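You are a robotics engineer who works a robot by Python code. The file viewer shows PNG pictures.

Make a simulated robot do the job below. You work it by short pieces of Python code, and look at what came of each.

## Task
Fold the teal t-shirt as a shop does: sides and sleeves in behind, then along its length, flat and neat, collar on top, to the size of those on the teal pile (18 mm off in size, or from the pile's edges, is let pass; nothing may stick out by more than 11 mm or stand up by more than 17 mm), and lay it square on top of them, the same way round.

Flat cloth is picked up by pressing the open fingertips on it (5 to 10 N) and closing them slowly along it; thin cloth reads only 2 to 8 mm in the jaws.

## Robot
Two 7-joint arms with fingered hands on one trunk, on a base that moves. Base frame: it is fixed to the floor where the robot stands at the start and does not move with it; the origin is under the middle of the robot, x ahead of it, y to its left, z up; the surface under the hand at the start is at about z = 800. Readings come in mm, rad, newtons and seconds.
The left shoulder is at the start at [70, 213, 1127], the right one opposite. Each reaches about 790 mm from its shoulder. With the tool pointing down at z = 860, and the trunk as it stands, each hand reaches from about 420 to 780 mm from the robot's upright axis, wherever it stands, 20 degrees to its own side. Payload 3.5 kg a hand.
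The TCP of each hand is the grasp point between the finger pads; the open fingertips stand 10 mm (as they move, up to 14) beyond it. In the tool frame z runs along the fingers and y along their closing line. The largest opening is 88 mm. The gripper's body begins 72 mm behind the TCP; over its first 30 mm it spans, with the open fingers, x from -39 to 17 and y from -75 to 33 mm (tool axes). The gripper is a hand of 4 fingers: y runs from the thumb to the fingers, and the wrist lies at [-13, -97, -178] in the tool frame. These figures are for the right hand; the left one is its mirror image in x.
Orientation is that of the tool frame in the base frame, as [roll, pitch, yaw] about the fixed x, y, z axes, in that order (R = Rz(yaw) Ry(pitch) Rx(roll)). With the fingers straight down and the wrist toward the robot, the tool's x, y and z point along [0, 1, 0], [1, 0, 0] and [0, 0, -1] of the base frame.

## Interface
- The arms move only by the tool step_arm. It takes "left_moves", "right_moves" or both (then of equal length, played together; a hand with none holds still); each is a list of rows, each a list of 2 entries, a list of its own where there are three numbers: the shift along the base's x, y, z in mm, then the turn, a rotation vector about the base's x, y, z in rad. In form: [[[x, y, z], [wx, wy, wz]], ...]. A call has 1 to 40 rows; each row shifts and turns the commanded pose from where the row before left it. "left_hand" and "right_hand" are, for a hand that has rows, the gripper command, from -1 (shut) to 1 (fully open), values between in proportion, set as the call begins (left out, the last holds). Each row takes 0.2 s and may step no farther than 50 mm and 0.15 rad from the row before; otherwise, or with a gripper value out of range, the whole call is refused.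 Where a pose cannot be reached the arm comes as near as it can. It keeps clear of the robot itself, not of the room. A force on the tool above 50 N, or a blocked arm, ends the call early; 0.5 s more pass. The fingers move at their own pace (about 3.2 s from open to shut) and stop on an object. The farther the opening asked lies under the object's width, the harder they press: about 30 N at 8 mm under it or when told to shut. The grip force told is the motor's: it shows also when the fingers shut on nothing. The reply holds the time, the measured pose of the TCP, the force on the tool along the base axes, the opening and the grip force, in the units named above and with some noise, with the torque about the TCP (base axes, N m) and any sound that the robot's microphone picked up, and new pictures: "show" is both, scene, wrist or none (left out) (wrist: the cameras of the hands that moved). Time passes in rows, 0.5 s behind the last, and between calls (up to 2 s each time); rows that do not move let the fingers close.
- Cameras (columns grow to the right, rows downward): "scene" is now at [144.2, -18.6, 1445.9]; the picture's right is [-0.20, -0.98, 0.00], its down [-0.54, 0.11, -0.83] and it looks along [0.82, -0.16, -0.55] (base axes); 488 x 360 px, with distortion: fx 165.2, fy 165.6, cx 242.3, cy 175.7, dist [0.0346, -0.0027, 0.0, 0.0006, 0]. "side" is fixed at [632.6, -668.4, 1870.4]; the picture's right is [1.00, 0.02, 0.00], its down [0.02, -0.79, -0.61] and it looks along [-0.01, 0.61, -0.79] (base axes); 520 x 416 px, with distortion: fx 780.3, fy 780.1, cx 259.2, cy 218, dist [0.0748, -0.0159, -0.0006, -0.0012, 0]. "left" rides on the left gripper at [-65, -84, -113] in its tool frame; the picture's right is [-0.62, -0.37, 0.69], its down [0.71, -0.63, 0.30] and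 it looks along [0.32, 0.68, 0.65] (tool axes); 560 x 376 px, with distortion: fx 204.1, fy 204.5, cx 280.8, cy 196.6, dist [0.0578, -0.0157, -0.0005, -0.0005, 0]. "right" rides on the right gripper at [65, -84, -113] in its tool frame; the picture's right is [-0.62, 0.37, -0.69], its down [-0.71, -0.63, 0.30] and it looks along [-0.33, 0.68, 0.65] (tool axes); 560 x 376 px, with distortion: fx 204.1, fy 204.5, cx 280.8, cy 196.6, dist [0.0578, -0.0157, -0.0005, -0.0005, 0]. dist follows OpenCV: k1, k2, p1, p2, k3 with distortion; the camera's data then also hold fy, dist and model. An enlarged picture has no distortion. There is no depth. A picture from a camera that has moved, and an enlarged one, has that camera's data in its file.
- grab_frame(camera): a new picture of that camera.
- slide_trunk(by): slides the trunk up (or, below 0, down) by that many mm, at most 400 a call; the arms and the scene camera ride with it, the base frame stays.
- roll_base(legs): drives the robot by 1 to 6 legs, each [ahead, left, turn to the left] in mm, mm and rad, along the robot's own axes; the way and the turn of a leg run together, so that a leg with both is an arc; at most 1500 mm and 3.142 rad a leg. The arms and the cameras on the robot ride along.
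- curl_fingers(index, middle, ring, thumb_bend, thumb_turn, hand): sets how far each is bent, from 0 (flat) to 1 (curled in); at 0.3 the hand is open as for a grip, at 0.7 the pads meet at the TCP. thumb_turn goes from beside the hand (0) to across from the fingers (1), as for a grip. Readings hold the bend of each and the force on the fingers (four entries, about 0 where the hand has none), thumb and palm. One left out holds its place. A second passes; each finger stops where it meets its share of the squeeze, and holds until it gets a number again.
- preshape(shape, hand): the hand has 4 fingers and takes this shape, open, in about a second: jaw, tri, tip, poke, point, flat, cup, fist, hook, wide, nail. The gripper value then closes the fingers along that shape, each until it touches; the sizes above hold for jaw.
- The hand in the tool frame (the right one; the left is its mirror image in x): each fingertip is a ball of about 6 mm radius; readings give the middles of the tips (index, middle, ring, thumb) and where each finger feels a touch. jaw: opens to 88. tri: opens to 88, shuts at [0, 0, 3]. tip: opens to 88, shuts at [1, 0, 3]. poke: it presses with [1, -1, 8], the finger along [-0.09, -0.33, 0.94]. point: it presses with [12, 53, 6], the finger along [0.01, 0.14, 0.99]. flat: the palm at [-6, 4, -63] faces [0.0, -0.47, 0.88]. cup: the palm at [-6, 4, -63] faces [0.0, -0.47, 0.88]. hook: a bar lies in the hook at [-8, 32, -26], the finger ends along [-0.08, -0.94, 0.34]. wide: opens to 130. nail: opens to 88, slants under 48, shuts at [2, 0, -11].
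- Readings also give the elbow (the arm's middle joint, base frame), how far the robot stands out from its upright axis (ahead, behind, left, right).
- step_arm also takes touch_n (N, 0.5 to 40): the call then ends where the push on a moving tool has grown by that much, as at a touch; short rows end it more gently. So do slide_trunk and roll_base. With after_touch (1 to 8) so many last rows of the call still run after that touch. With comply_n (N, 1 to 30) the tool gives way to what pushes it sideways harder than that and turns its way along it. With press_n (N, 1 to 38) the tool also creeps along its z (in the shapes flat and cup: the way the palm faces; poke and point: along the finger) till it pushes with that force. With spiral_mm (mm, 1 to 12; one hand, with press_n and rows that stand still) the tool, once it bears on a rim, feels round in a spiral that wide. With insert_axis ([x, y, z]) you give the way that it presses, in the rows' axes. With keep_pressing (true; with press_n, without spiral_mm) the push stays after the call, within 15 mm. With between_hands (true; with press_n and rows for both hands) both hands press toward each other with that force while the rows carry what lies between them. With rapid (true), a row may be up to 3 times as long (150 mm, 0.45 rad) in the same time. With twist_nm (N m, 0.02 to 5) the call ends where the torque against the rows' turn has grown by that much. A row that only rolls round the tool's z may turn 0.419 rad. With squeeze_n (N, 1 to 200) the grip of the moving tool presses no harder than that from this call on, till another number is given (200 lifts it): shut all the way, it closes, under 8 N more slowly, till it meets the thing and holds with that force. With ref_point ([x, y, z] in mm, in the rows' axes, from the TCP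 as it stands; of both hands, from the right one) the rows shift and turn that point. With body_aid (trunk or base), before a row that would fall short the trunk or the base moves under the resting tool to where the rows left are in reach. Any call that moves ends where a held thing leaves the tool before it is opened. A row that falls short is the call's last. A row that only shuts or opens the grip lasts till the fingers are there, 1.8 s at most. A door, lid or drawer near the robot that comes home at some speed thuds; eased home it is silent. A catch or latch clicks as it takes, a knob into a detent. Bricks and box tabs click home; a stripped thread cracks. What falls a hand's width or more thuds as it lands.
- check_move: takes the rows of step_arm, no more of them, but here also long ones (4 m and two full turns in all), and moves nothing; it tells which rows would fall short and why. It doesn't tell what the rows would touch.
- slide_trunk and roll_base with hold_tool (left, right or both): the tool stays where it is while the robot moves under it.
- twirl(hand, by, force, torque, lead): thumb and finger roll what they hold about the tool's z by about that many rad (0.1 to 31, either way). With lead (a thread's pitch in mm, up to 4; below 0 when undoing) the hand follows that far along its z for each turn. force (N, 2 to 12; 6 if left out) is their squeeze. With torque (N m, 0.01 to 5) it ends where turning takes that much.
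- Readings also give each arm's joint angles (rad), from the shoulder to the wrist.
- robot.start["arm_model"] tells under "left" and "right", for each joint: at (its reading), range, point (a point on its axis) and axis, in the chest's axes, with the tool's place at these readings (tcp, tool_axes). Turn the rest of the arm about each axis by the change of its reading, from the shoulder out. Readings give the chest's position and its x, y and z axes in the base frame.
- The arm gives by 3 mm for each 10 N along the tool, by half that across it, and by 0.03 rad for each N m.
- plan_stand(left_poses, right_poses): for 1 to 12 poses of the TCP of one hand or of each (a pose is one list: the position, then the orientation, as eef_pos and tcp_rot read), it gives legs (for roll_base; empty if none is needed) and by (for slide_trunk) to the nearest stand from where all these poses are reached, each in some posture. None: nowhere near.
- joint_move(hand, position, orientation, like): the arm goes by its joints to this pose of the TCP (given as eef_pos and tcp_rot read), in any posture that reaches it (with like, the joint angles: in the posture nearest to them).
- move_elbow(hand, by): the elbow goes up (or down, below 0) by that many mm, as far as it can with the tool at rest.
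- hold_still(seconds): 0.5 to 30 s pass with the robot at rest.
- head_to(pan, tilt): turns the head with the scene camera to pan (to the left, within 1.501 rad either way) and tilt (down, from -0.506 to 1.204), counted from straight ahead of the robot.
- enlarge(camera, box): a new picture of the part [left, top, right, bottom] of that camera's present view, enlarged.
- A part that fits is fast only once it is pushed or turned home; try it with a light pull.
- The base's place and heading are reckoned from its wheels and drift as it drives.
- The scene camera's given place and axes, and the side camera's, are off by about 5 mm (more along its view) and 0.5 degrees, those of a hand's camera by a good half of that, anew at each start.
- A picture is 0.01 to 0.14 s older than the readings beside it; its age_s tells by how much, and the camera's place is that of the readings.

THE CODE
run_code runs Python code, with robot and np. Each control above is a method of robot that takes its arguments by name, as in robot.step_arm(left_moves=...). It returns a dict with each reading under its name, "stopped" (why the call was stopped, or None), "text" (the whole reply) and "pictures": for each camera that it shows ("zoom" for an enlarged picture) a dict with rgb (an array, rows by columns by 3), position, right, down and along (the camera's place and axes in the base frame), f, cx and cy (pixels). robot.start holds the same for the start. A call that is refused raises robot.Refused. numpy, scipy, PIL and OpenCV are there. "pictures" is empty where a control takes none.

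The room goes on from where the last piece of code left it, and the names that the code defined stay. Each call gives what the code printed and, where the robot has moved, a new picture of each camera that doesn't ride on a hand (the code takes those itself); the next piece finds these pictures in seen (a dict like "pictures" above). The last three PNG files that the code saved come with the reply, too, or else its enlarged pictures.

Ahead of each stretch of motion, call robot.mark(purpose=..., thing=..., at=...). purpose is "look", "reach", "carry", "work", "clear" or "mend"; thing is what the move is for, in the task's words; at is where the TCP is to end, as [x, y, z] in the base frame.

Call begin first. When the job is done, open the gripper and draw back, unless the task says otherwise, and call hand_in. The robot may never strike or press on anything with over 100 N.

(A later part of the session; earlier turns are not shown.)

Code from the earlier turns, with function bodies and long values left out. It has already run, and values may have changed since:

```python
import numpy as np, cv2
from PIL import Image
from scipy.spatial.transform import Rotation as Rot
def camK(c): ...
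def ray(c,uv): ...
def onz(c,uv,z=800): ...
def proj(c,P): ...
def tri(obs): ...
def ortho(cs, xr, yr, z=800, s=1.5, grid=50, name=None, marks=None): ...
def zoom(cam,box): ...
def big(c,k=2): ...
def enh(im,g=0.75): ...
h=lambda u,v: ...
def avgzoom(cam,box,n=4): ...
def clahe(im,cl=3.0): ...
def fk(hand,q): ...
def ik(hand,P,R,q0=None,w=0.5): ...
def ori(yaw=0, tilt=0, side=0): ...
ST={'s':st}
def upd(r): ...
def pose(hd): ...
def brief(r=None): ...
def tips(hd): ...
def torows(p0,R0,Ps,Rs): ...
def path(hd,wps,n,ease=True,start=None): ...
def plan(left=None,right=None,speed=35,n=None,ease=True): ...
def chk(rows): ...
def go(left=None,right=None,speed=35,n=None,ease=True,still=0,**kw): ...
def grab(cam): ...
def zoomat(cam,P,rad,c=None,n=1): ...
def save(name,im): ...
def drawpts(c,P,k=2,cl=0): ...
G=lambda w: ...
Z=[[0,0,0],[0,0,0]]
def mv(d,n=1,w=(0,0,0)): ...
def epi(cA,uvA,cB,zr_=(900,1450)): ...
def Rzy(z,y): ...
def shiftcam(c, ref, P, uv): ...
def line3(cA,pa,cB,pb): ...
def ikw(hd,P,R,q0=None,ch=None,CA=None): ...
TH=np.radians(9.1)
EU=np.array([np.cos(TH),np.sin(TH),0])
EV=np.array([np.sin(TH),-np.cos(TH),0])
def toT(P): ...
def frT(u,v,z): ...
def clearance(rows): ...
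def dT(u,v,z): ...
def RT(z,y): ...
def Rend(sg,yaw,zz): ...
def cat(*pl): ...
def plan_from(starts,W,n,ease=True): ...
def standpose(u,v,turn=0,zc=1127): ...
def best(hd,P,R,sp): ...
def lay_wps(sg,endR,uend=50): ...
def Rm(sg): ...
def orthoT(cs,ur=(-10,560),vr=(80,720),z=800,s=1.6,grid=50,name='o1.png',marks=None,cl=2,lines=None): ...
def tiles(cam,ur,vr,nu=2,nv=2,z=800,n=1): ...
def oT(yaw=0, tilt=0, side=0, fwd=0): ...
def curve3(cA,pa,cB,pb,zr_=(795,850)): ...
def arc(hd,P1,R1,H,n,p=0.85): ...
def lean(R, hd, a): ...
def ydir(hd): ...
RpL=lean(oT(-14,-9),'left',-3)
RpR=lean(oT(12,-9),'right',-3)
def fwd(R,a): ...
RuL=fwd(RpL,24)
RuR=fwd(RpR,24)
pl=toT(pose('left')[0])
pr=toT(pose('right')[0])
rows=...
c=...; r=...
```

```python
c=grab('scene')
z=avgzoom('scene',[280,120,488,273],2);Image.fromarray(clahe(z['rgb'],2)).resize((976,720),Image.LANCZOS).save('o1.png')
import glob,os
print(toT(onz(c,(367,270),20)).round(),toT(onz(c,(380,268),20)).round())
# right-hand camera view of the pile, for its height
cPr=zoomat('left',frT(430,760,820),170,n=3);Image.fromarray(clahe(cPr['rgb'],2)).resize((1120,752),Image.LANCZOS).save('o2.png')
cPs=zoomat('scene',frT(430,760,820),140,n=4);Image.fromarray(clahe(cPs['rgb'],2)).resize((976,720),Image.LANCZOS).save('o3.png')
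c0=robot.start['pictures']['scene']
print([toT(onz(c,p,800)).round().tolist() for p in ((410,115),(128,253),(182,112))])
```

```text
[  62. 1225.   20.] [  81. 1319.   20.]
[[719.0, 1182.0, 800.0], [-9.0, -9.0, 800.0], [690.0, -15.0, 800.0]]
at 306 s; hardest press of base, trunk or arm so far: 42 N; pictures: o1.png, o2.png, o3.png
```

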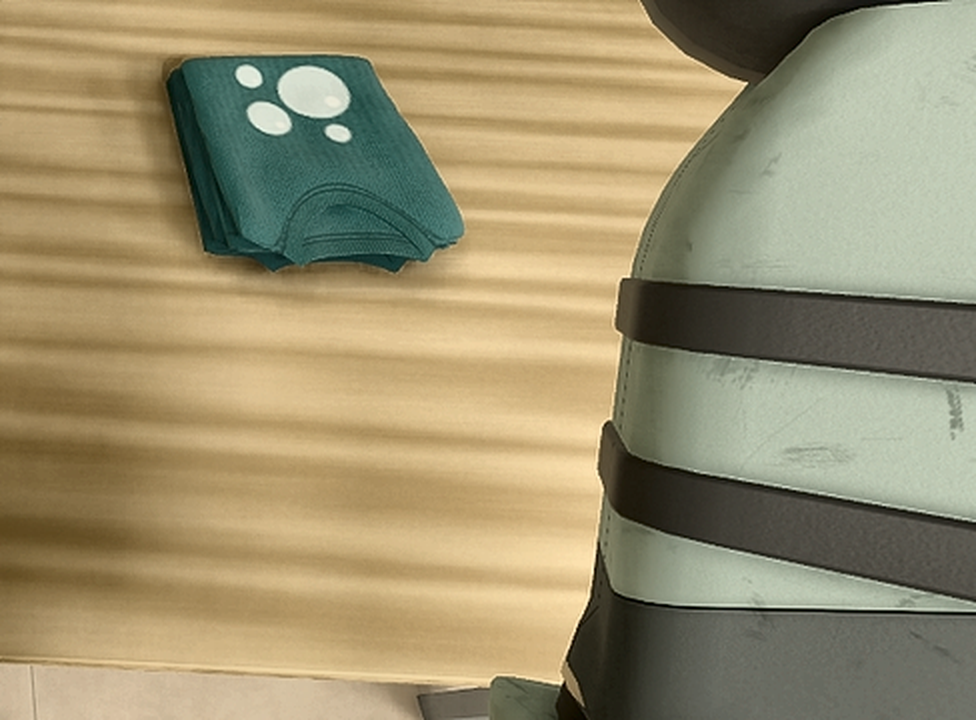

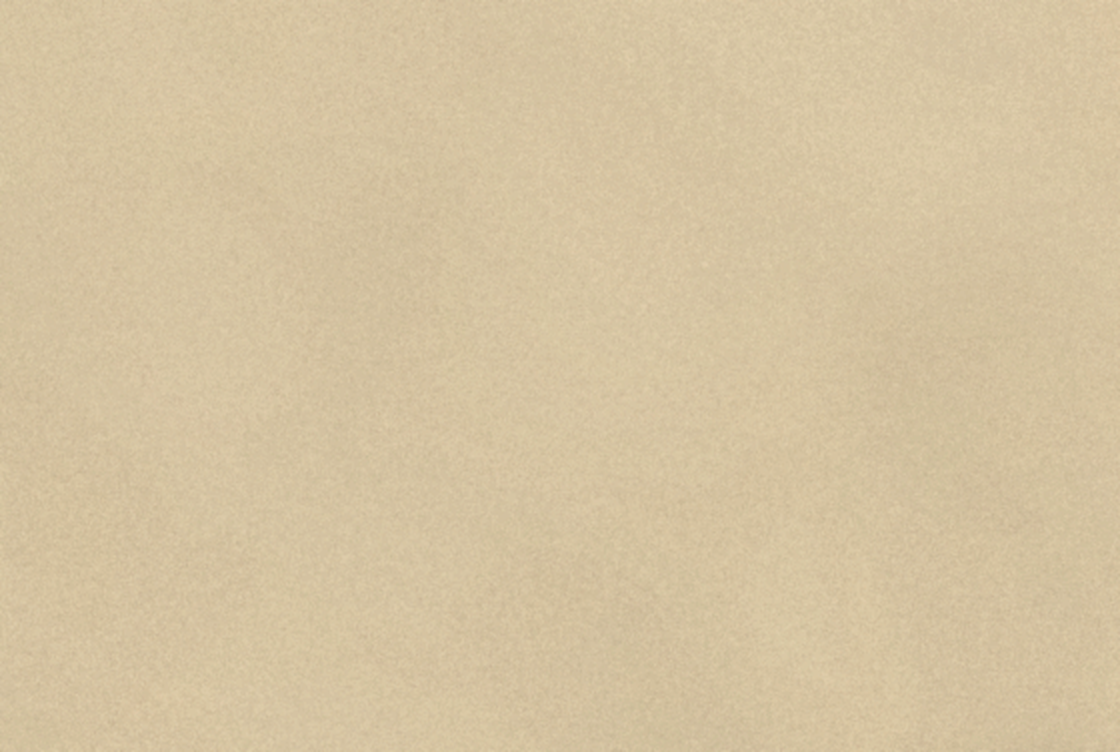

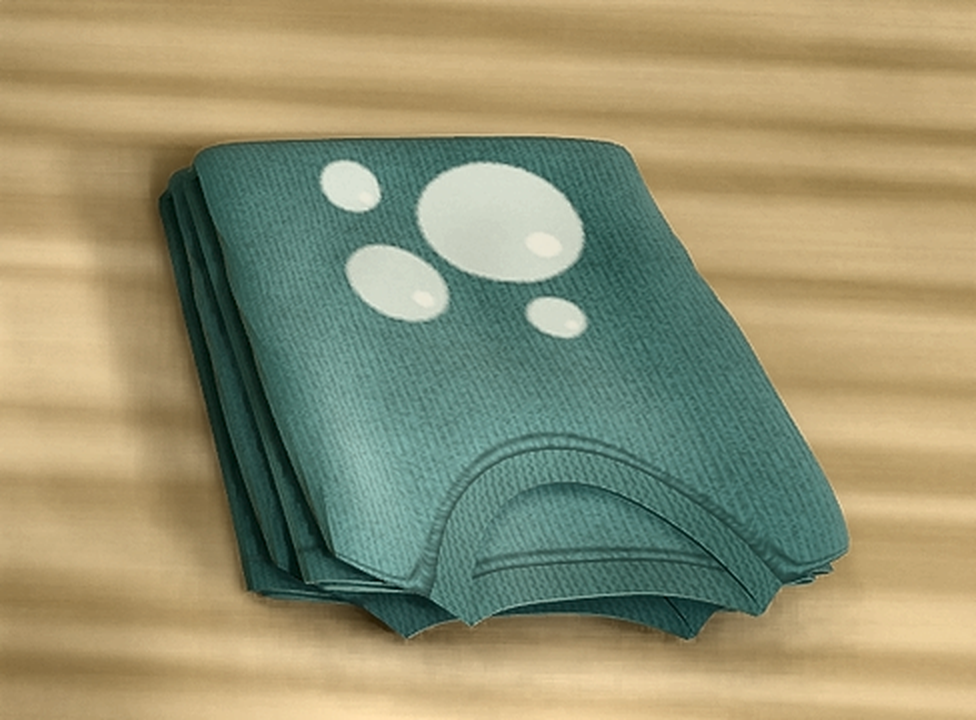

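```python
csT0=tiles('scene',(0,700),(420,1100),2,2,800,2)
r=upd(robot.roll_base(legs=[[-26,-468,0.07]]));print(r['stopped']);brief()
b=ST['s']['robot x, y, heading'];print('base T',toT([b[0],b[1],0]).round(),np.degrees(b[2]-TH),toT(pose('left')[0]).round(),toT(pose('right')[0]).round())
cPs2=zoomat('scene',frT(430,760,820),150,n=4);Image.fromarray(clahe(cPs2['rgb'],2)).resize((976,720),Image.LANCZOS).save('o1.png')
csP2=tiles('scene',(280,600),(630,900),2,2,820,3)
orthoT(csP2,(270,600),(620,920),826,3,name='o2.png',grid=20)
csT1=tiles('scene',(0,700),(420,1100),2,2,800,2)
A=orthoT(csT0,(-30,720),(400,1200),800,1,name=None);B=orthoT(csT1,(-30,720),(400,1200),800,1,name=None)
Image.fromarray(np.hstack([clahe(A,2),clahe(B,2)])).save('o3.png')
```

```text
None
left [ 916.2 -218.1 1087.8] z [ 0.24  0.05 -0.97] y [ 0.97 -0.02  0.24] F [0.0, -1.2, 0.7] w 0.0 gf 30.6 ff [0.0, 0.0, 0.0, 0.0, 0.0, 0.1] q [2.4, 0.11, 0.517, 1.204, 0.37, -0.304, -0.442]
right [ 946.4 -375.4 1084.3] z [ 0.24  0.08 -0.97] y [0.87 0.42 0.25] F [-0.1, 1.2, 0.1] w 0.0 gf 30.3 ff [0.0, 0.1, 0.0, 0.0, 0.1, 0.0] q [2.286, 0.127, 0.874, 1.155, 0.717, -0.154, -0.572]
t 309.1 base [267.7, -483.4, 0.242] chest [269.3, -483.0, 1096.0]
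base T [-198.  832.    0.] 4.765578642165922 [ 484.  673. 1088.] [ 489.  833. 1084.]
at 310 s; hardest press of base, trunk or arm so far: 42 N; pictures: scene, side, o1.png, o2.png, o3.png
```

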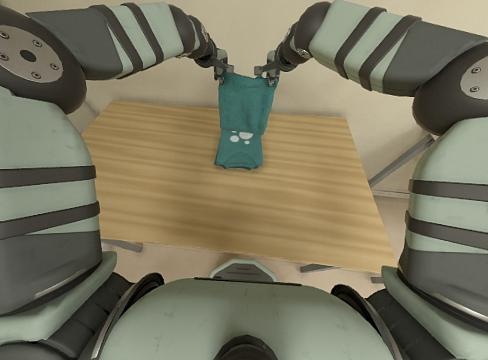

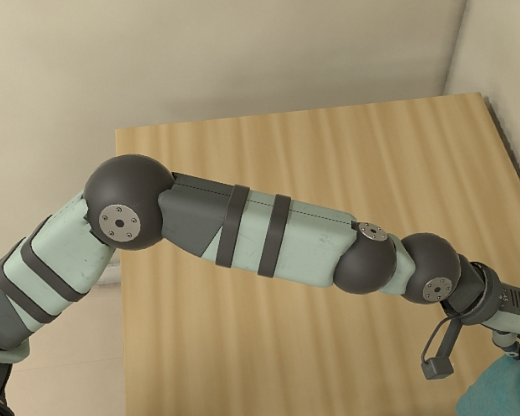

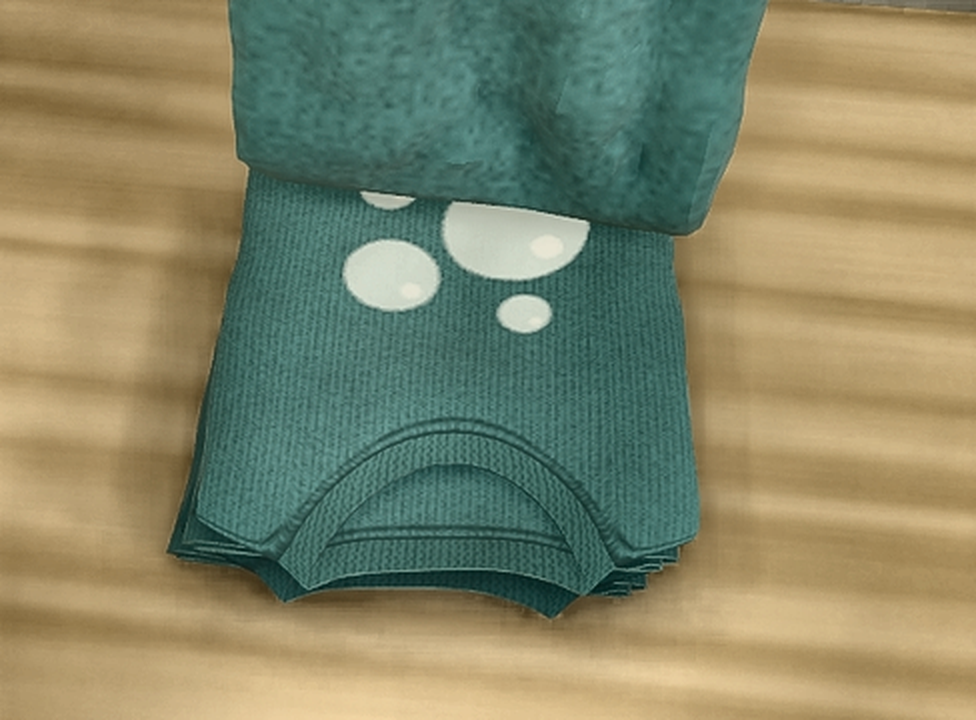

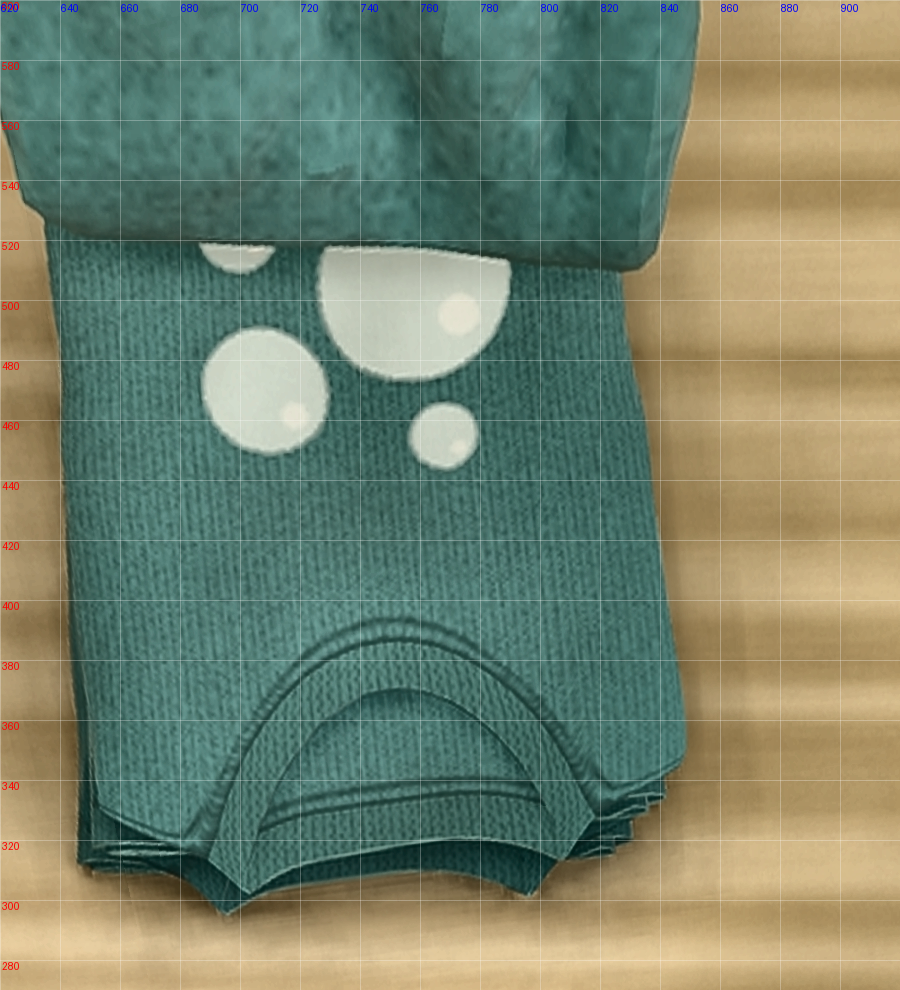

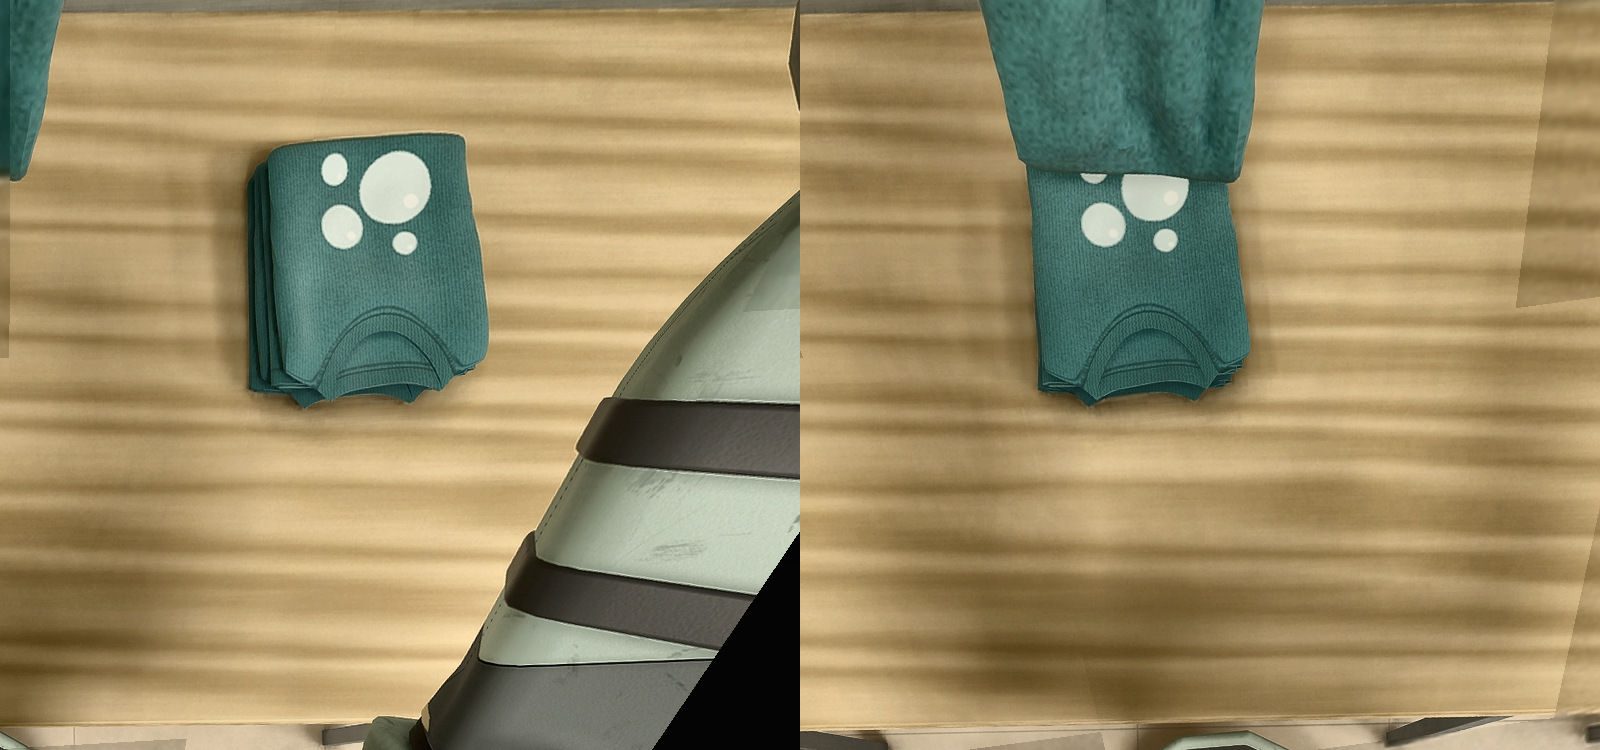

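```python
PA=np.radians(5.0)
PU=np.cos(PA)*EU-np.sin(PA)*EV;PV=np.sin(PA)*EU+np.cos(PA)*EV   # pile axes: a away from the robot, b to the right
PC=frT(331,749,0)
frP=lambda a,b,z: PC+a*PU+b*PV+np.array([0,0,z])
def toP(P):
    P=np.array(P,float);d=P-PC;return np.stack([d@PU,d@PV,P[...,2]],-1)
dP=lambda a,b,z: a*PU+b*PV+np.array([0,0,z])
print(toP(pose('left')[0]).round(),toP(pose('right')[0]).round())
for nm,p in (('Lsh',(324,656)),('Rsh',(337.6,847)),('Ltip',(301,704)),('Rtip',(312,806)),('Ledge',(513,638.6)),('Redge',(498,827)),('farL',(539.5,654)),('farM',(547.5,733)),('farR',(551.5,817))):
    print(nm,toP(frT(*p,838)).round())
Pb=frP(140,0,900)
cA=zoomat('scene',frP(150,0,980),150,n=3);cB=grab('left');cC=grab('right')
Image.fromarray(clahe(cA['rgb'],2)).resize((976,720),Image.LANCZOS).save('o1.png')
Image.fromarray(clahe(cB['rgb'],2)).resize((1120,752),Image.LANCZOS).save('o2.png')
Image.fromarray(clahe(cC['rgb'],2)).resize((1120,752),Image.LANCZOS).save('o3.png')
```

```text
[ 159.  -62. 1088.] [ 150.   98. 1084.]
Lsh [  1. -93. 838.]
Rsh [ -2.  98. 838.]
Ltip [-26. -47. 838.]
Rtip [-24.  55. 838.]
Ledge [191. -94. 838.]
Redge [160.  92. 838.]
farL [216. -76. 838.]
farM [217.   3. 838.]
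farR [214.  87. 838.]
at 310 s; hardest press of base, trunk or arm so far: 42 N; pictures: o1.png, o2.png, o3.png
```

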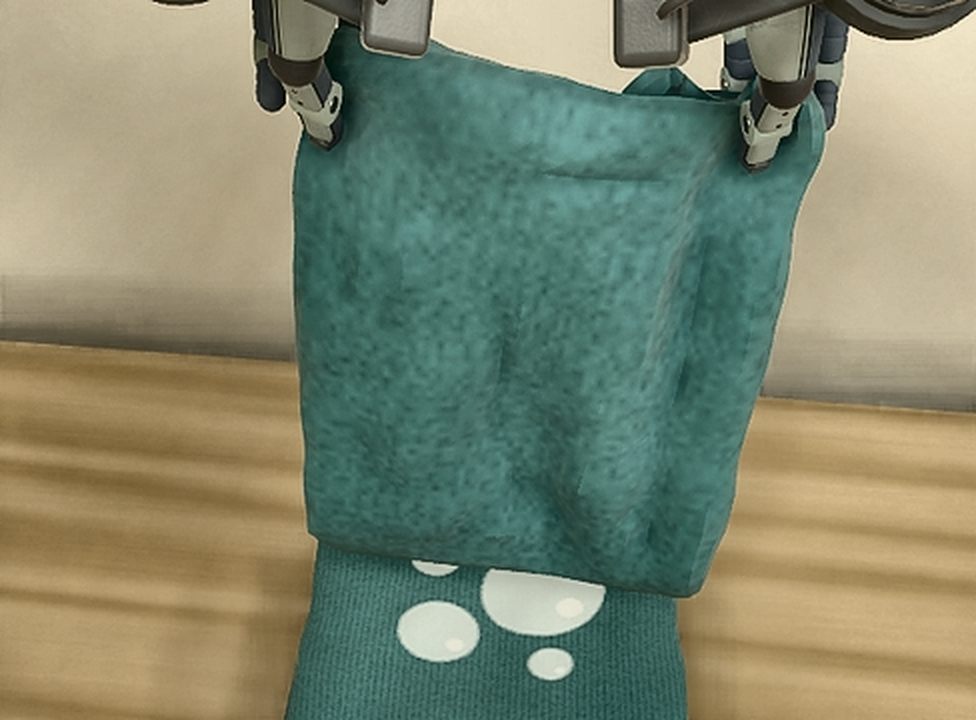

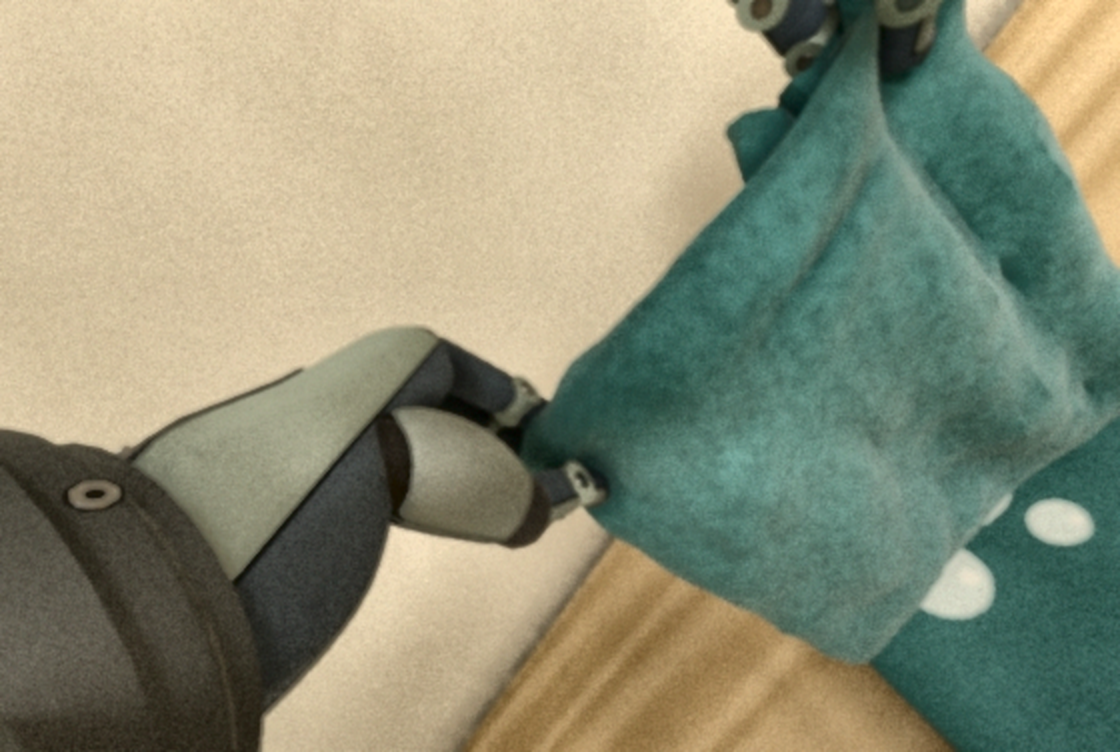

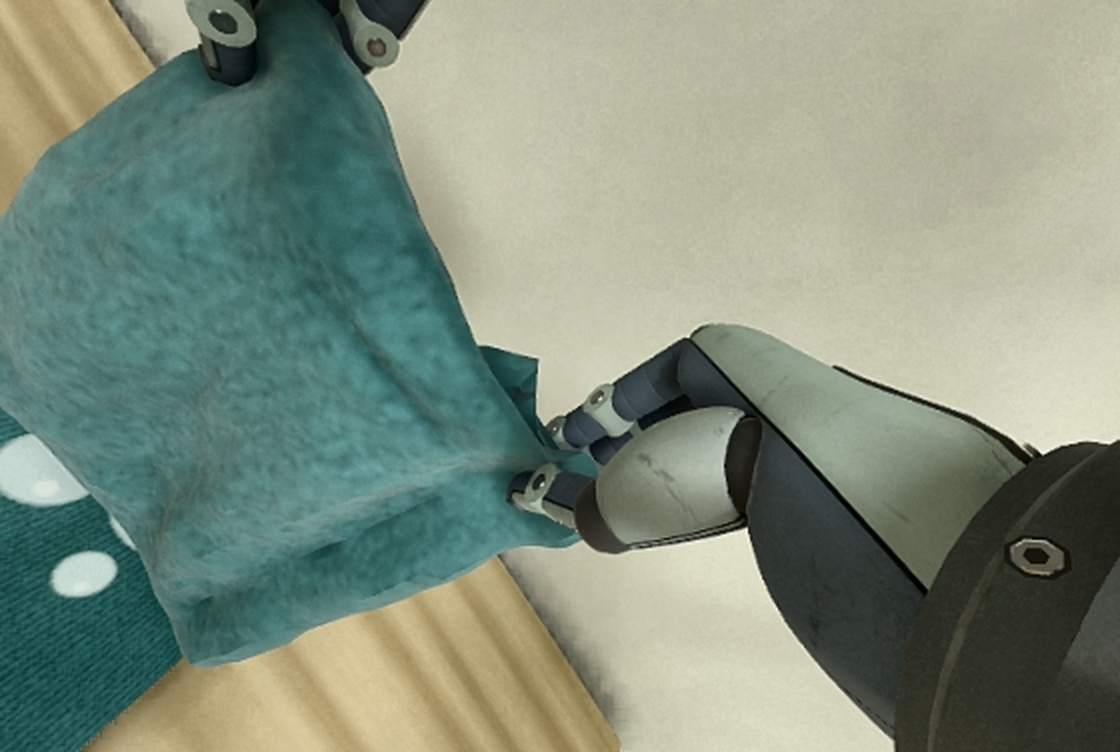

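```python
def show(nm,obs):
    X,e=tri(obs);print(nm,toP(X).round(),e)
show('small dot L+S',[(cA,h(550,664)),(cB,h(1059,522))])
show('small dot R+S',[(cA,h(550,664)),(cC,h(84,574))])
show('small dot L+R',[(cB,h(1059,522)),(cC,h(84,574))])
print('dot scene',toP(onz(cA,h(550,664),838)).round(),'left',toP(onz(cB,h(1059,522),842)).round(),'right',toP(onz(cC,h(84,574),838)).round())
print('mid hl scene',toP(onz(cA,h(455,645),838)).round(),'left',toP(onz(cB,h(968,574),842)).round(),'right',toP(onz(cC,h(48,488),838)).round())
show('bottom left',[(cA,h(311,533)),(cB,h(855,664))])
show('bottom right',[(cA,h(698,595)),(cC,h(205,667))])
show('left thumb tip',[(cA,h(325,142)),(cB,h(600,492))])
show('right thumb tip',[(cA,h(758,164)),(cC,h(516,497))])
print(toP(tips('left')).round(),toP(tips('right')).round())
show('collar tip R',[(cA,h(676,68)),(cC,h(538,359))])
def onA(c,uv,a):
    p,v=ray(c,uv);v=v[0];t=(a-(p-PC)@PU)/(v@PU);return toP(p+t*v).round()
for nm,px,a in (('L top edge',(297,150),140),('L mid',(296,340),140),('L bot',(309,530),138),('R top',(824,140),140),('R mid',(775,340),138),('R bot',(705,580),135),('hem L',(345,28),150),('hem R',(815,95),150),('bottom mid',(500,566),135)):
    print(nm,onA(cA,h(*px),a))
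```

```text
small dot L+S [135.  29. 812.] [0.4, 0.4]
small dot R+S [117.  30. 830.] [0.3, 0.3]
small dot L+R [128.  29. 812.] [6.2, 6.2]
dot scene [109.  30. 838.] left [126.  24. 842.] right [115.  31. 838.]
mid hl scene [120. -18. 838.] left [140. -23. 842.] right [128. -17. 838.]
bottom left [134. -88. 896.] [3.8, 3.8]
bottom right [108.  98. 889.] [1.7, 1.7]
left thumb tip [ 167.  -68. 1064.] [5.2, 5.2]
right thumb tip [ 148.  102. 1068.] [0.8, 0.8]
[[ 164.  -56. 1084.]
 [ 166.  -71. 1085.]
 [ 164.  -85. 1088.]
 [ 152.  -64. 1084.]] [[ 155.   92. 1081.]
 [ 157.  108. 1082.]
 [ 153.  120. 1085.]
 [ 141.   97. 1079.]]
collar tip R [535.  92. 908.] [1.7, 1.7]
L top edge [ 140.  -71. 1072.]
L mid [140. -81. 992.]
L bot [138. -86. 892.]
R top [ 140.  123. 1081.]
R mid [ 138.  117. 1000.]
R bot [135. 102. 872.]
hem L [ 150.  -50. 1110.]
hem R [ 150.  118. 1091.]
bottom mid [135.   4. 877.]
at 310 s; hardest press of base, trunk or arm so far: 42 N; pictures: none, as the robot has not moved
```

```python
RL0=pose('left')[1];RR0=pose('right')[1]
rot=lambda ax,a: Rot.from_rotvec(np.array(ax)*np.radians(a)).as_matrix()
def Rlay(R0,extra): return rot(PV,extra)@rot(PU,-4.5)@R0
for ex in (0,20,32): print(ex,np.round([Rlay(RL0,ex)[:,2]@PU,Rlay(RL0,ex)[:,2]@PV,Rlay(RL0,ex)[2,2]],2),np.round([Rlay(RR0,ex)[:,2]@PU,Rlay(RR0,ex)[:,2]@PV,Rlay(RR0,ex)[2,2]],2))
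W1=dict(left=[(frP(250,-81,1066),Rlay(RL0,16)),(frP(262,-81,1012),Rlay(RL0,20))],right=[(frP(240,79,1075),Rlay(RR0,16)),(frP(252,79,1021),Rlay(RR0,20))])
rows=plan(**W1,n=14)
st={k:W1[k][-1] for k in W1}
W2=dict(left=[(frP(135,-81,940),Rlay(RL0,28)),(frP(60,-81,866),Rlay(RL0,32))],right=[(frP(116,79,945),Rlay(RR0,28)),(frP(37,79,862),Rlay(RR0,32))])
rows2=plan_from(st,W2,16)
r=chk(cat(rows,rows2));clearance(cat(rows,rows2))
```

```text
0 [ 0.25  0.09 -0.96] [ 0.25  0.06 -0.97]
20 [ 0.56  0.09 -0.82] [ 0.57  0.06 -0.82]
32 [ 0.72  0.09 -0.69] [ 0.73  0.06 -0.69]
every row is in reach
left fingertips at the last pose, as now bent (base frame): [[823.0, -228.0, 867.0], [821.0, -213.0, 866.0], [816.0, -200.0, 867.0], [812.0, -224.0, 858.0]]
right fingertips at the last pose, as now bent (base frame): [[837.0, -377.0, 862.0], [841.0, -391.0, 864.0], [840.0, -405.0, 866.0], [828.0, -385.0, 853.0]]
left min elbow/wrist v 526 (wall touch at -157) min z 920 end q [ 1.99 -0.04 -0.06  1.89 -0.8   1.28 -0.85] err 0.0
right min elbow/wrist v 843 (wall touch at -157) min z 918 end q [ 1.78  0.16  0.83  1.88  0.71  1.44 -0.32] err 0.0
at 310 s; hardest press of base, trunk or arm so far: 42 N; pictures: scene, side
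```

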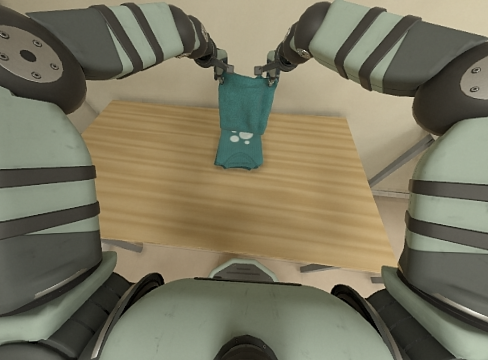

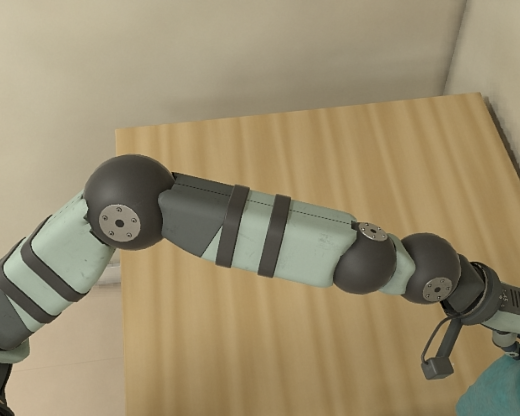

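```python
robot.mark(purpose='carry',thing='folded teal t-shirt onto the pile',at=[float(x) for x in frP(30,79,856)])
r=upd(robot.step_arm(**rows));print(r['stopped']);brief()
cA=zoomat('scene',frP(190,0,900),160,n=3);cB=grab('left');cC=grab('right')
Image.fromarray(clahe(cA['rgb'],2)).resize((976,720),Image.LANCZOS).save('o1.png')
Image.fromarray(clahe(cB['rgb'],2)).resize((1120,752),Image.LANCZOS).save('o2.png')
Image.fromarray(clahe(cC['rgb'],2)).resize((1120,752),Image.LANCZOS).save('o3.png')
```

```text
None
left [1011.7 -174.1 1012.1] z [ 0.57  0.05 -0.82] y [ 0.82 -0.03  0.57] F [0.4, -1.7, 1.3] w 0.0 gf 30.5 ff [0.1, 0.0, 0.0, 0.1, 0.0, 0.0] q [2.009, 0.134, 0.461, 0.935, 0.031, 0.108, -0.552]
right [1040.9 -331.3 1020.4] z [ 0.57  0.08 -0.82] y [0.73 0.4  0.55] F [0.1, 0.8, 0.0] w 0.0 gf 30.3 ff [0.1, 0.0, 0.1, 0.0, 0.0, 0.1] q [1.969, -0.066, 0.691, 0.82, 0.412, 0.183, -0.63]
t 312.9 base [267.8, -483.5, 0.242] chest [269.9, -482.1, 1096.1]
at 314 s; hardest press of base, trunk or arm so far: 42 N; pictures: scene, side, o1.png, o2.png, o3.png
```

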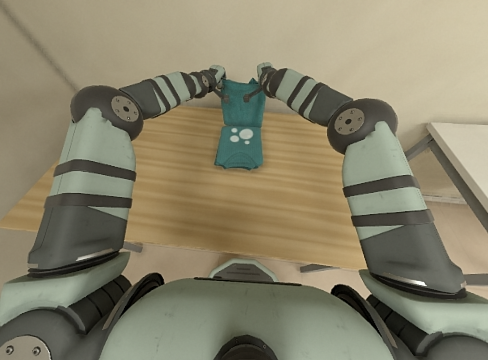

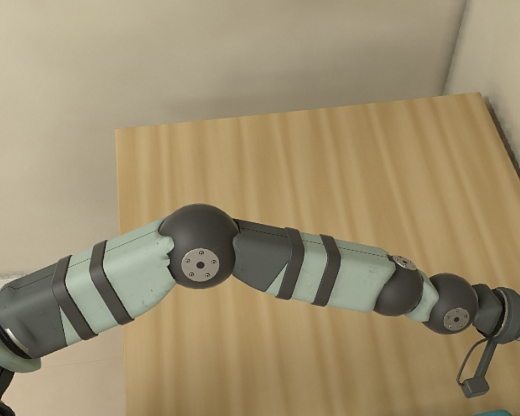

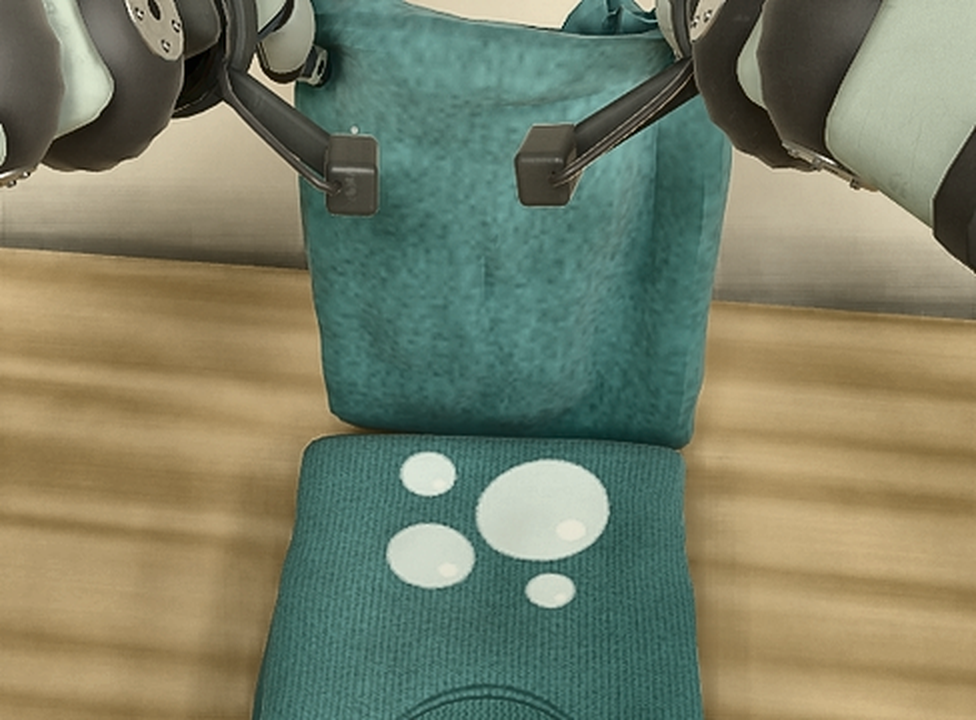

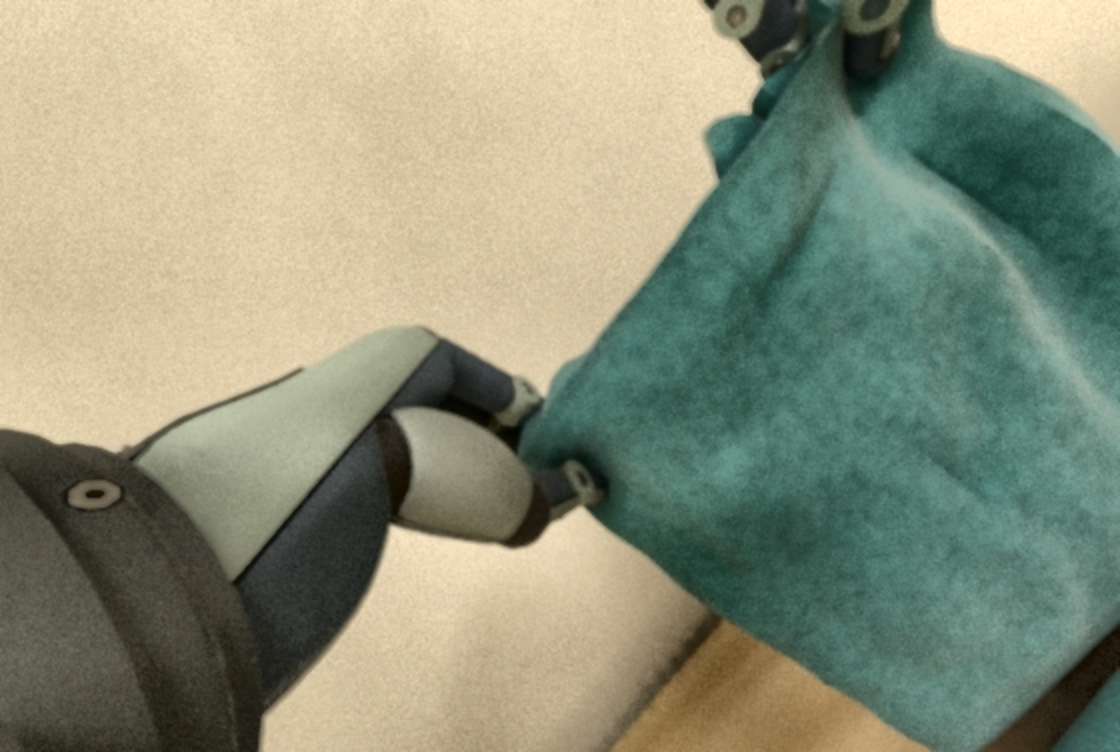

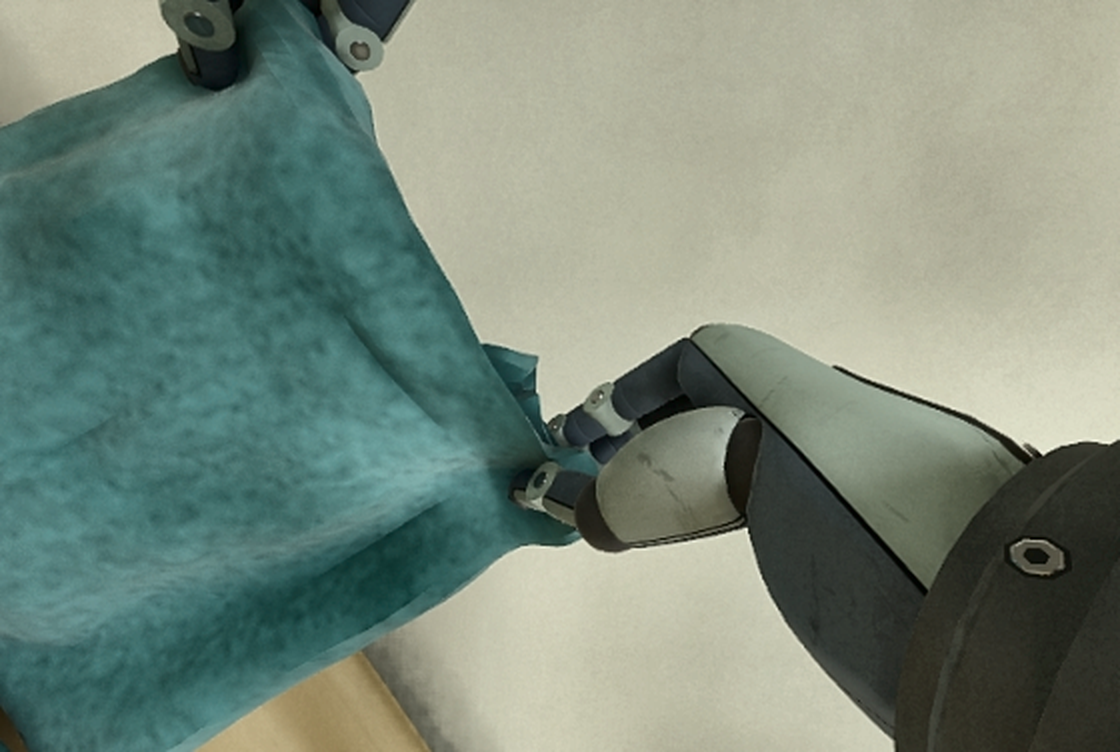

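```python
for nm,px,a in (('L top',(296,95),243),('L mid',(310,280),245),('L bot',(329,405),240),('R up',(731,160),250),('R mid',(712,290),248),('R bot',(693,435),238),('bottom L',(360,428),238),('bottom R',(670,447),236)):
    print(nm,onA(cA,h(*px),a))
for nm,px in (('pile farL',(303,452)),('pile farR',(683,460)),('pile far mid',(500,436)),('pile L',(265,640)),('pile R',(694,640))):
    print(nm,toP(onz(cA,h(*px),835)).round())
show('bottom left',[(cA,h(345,424)),(cB,h(985,745))])
```

```text
L top [243. -86. 992.]
L mid [245. -90. 900.]
L bot [240. -87. 830.]
R up [250. 102. 963.]
R mid [248. 101. 898.]
R bot [238.  99. 820.]
bottom L [238. -72. 818.]
bottom R [236.  88. 813.]
pile farL [200. -95. 835.]
pile farR [202.  92. 835.]
pile far mid [216.   2. 835.]
pile L [ 76. -98. 835.]
pile R [ 85.  96. 835.]
bottom left [267. -85. 795.] [0.2, 0.2]
at 314 s; hardest press of base, trunk or arm so far: 42 N; pictures: none, as the robot has not moved
```

```python
SL=lambda a,b,z: frP(a+17,b-6,z+4)
SR=lambda a,b,z: frP(a+7,b+1,z)
W2=dict(left=[(SL(196,-81,1000),Rlay(RL0,22)),(SL(122,-81,938),Rlay(RL0,28)),(SL(48,-80,868),Rlay(RL0,32))],
        right=[(SR(192,72,1012),Rlay(RR0,22)),(SR(112,72,946),Rlay(RR0,28)),(SR(33,73,868),Rlay(RR0,32))])
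rows=plan(**W2,n=20)
r=chk(rows)
if 'every row' in r['text']:
    r=upd(robot.step_arm(**rows));print(r['stopped']);brief()
    cA=zoomat('scene',frP(100,0,850),150,n=3);cB=grab('left');cC=grab('right')
    Image.fromarray(clahe(cA['rgb'],2)).resize((976,720),Image.LANCZOS).save('o1.png')
    Image.fromarray(clahe(cB['rgb'],2)).resize((1120,752),Image.LANCZOS).save('o2.png')
    Image.fromarray(clahe(cC['rgb'],2)).resize((1120,752),Image.LANCZOS).save('o3.png')
```

```text
every row is in reach
left fingertips at the last pose, as now bent (base frame): [[828.0, -223.0, 873.0], [825.0, -208.0, 872.0], [820.0, -195.0, 873.0], [817.0, -219.0, 865.0]]
right fingertips at the last pose, as now bent (base frame): [[840.0, -372.0, 869.0], [844.0, -387.0, 870.0], [842.0, -401.0, 873.0], [830.0, -381.0, 861.0]]
None
left [ 819.6 -218.4  873.1] z [ 0.72  0.09 -0.69] y [ 0.69 -0.06  0.72] F [1.3, -1.8, 2.7] w 0.0 gf 30.3 ff [0.1, 0.1, 0.0, 0.0, 0.0, 0.1] q [1.997, 0.065, -0.005, 1.897, -0.881, 1.225, -1.011]
right [ 833.7 -380.   868.5] z [ 0.71  0.12 -0.69] y [0.61 0.37 0.7 ] F [0.9, 1.7, 0.4] w 0.0 gf 30.0 ff [0.1, 0.1, 0.0, 0.0, 0.1, 0.0] q [1.782, 0.152, 0.881, 1.876, 0.859, 1.428, -0.222]
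t 318.1 base [267.8, -483.5, 0.242] chest [269.1, -482.5, 1095.2]
at 320 s; hardest press of base, trunk or arm so far: 42 N; pictures: scene, side, o1.png, o2.png, o3.png
```

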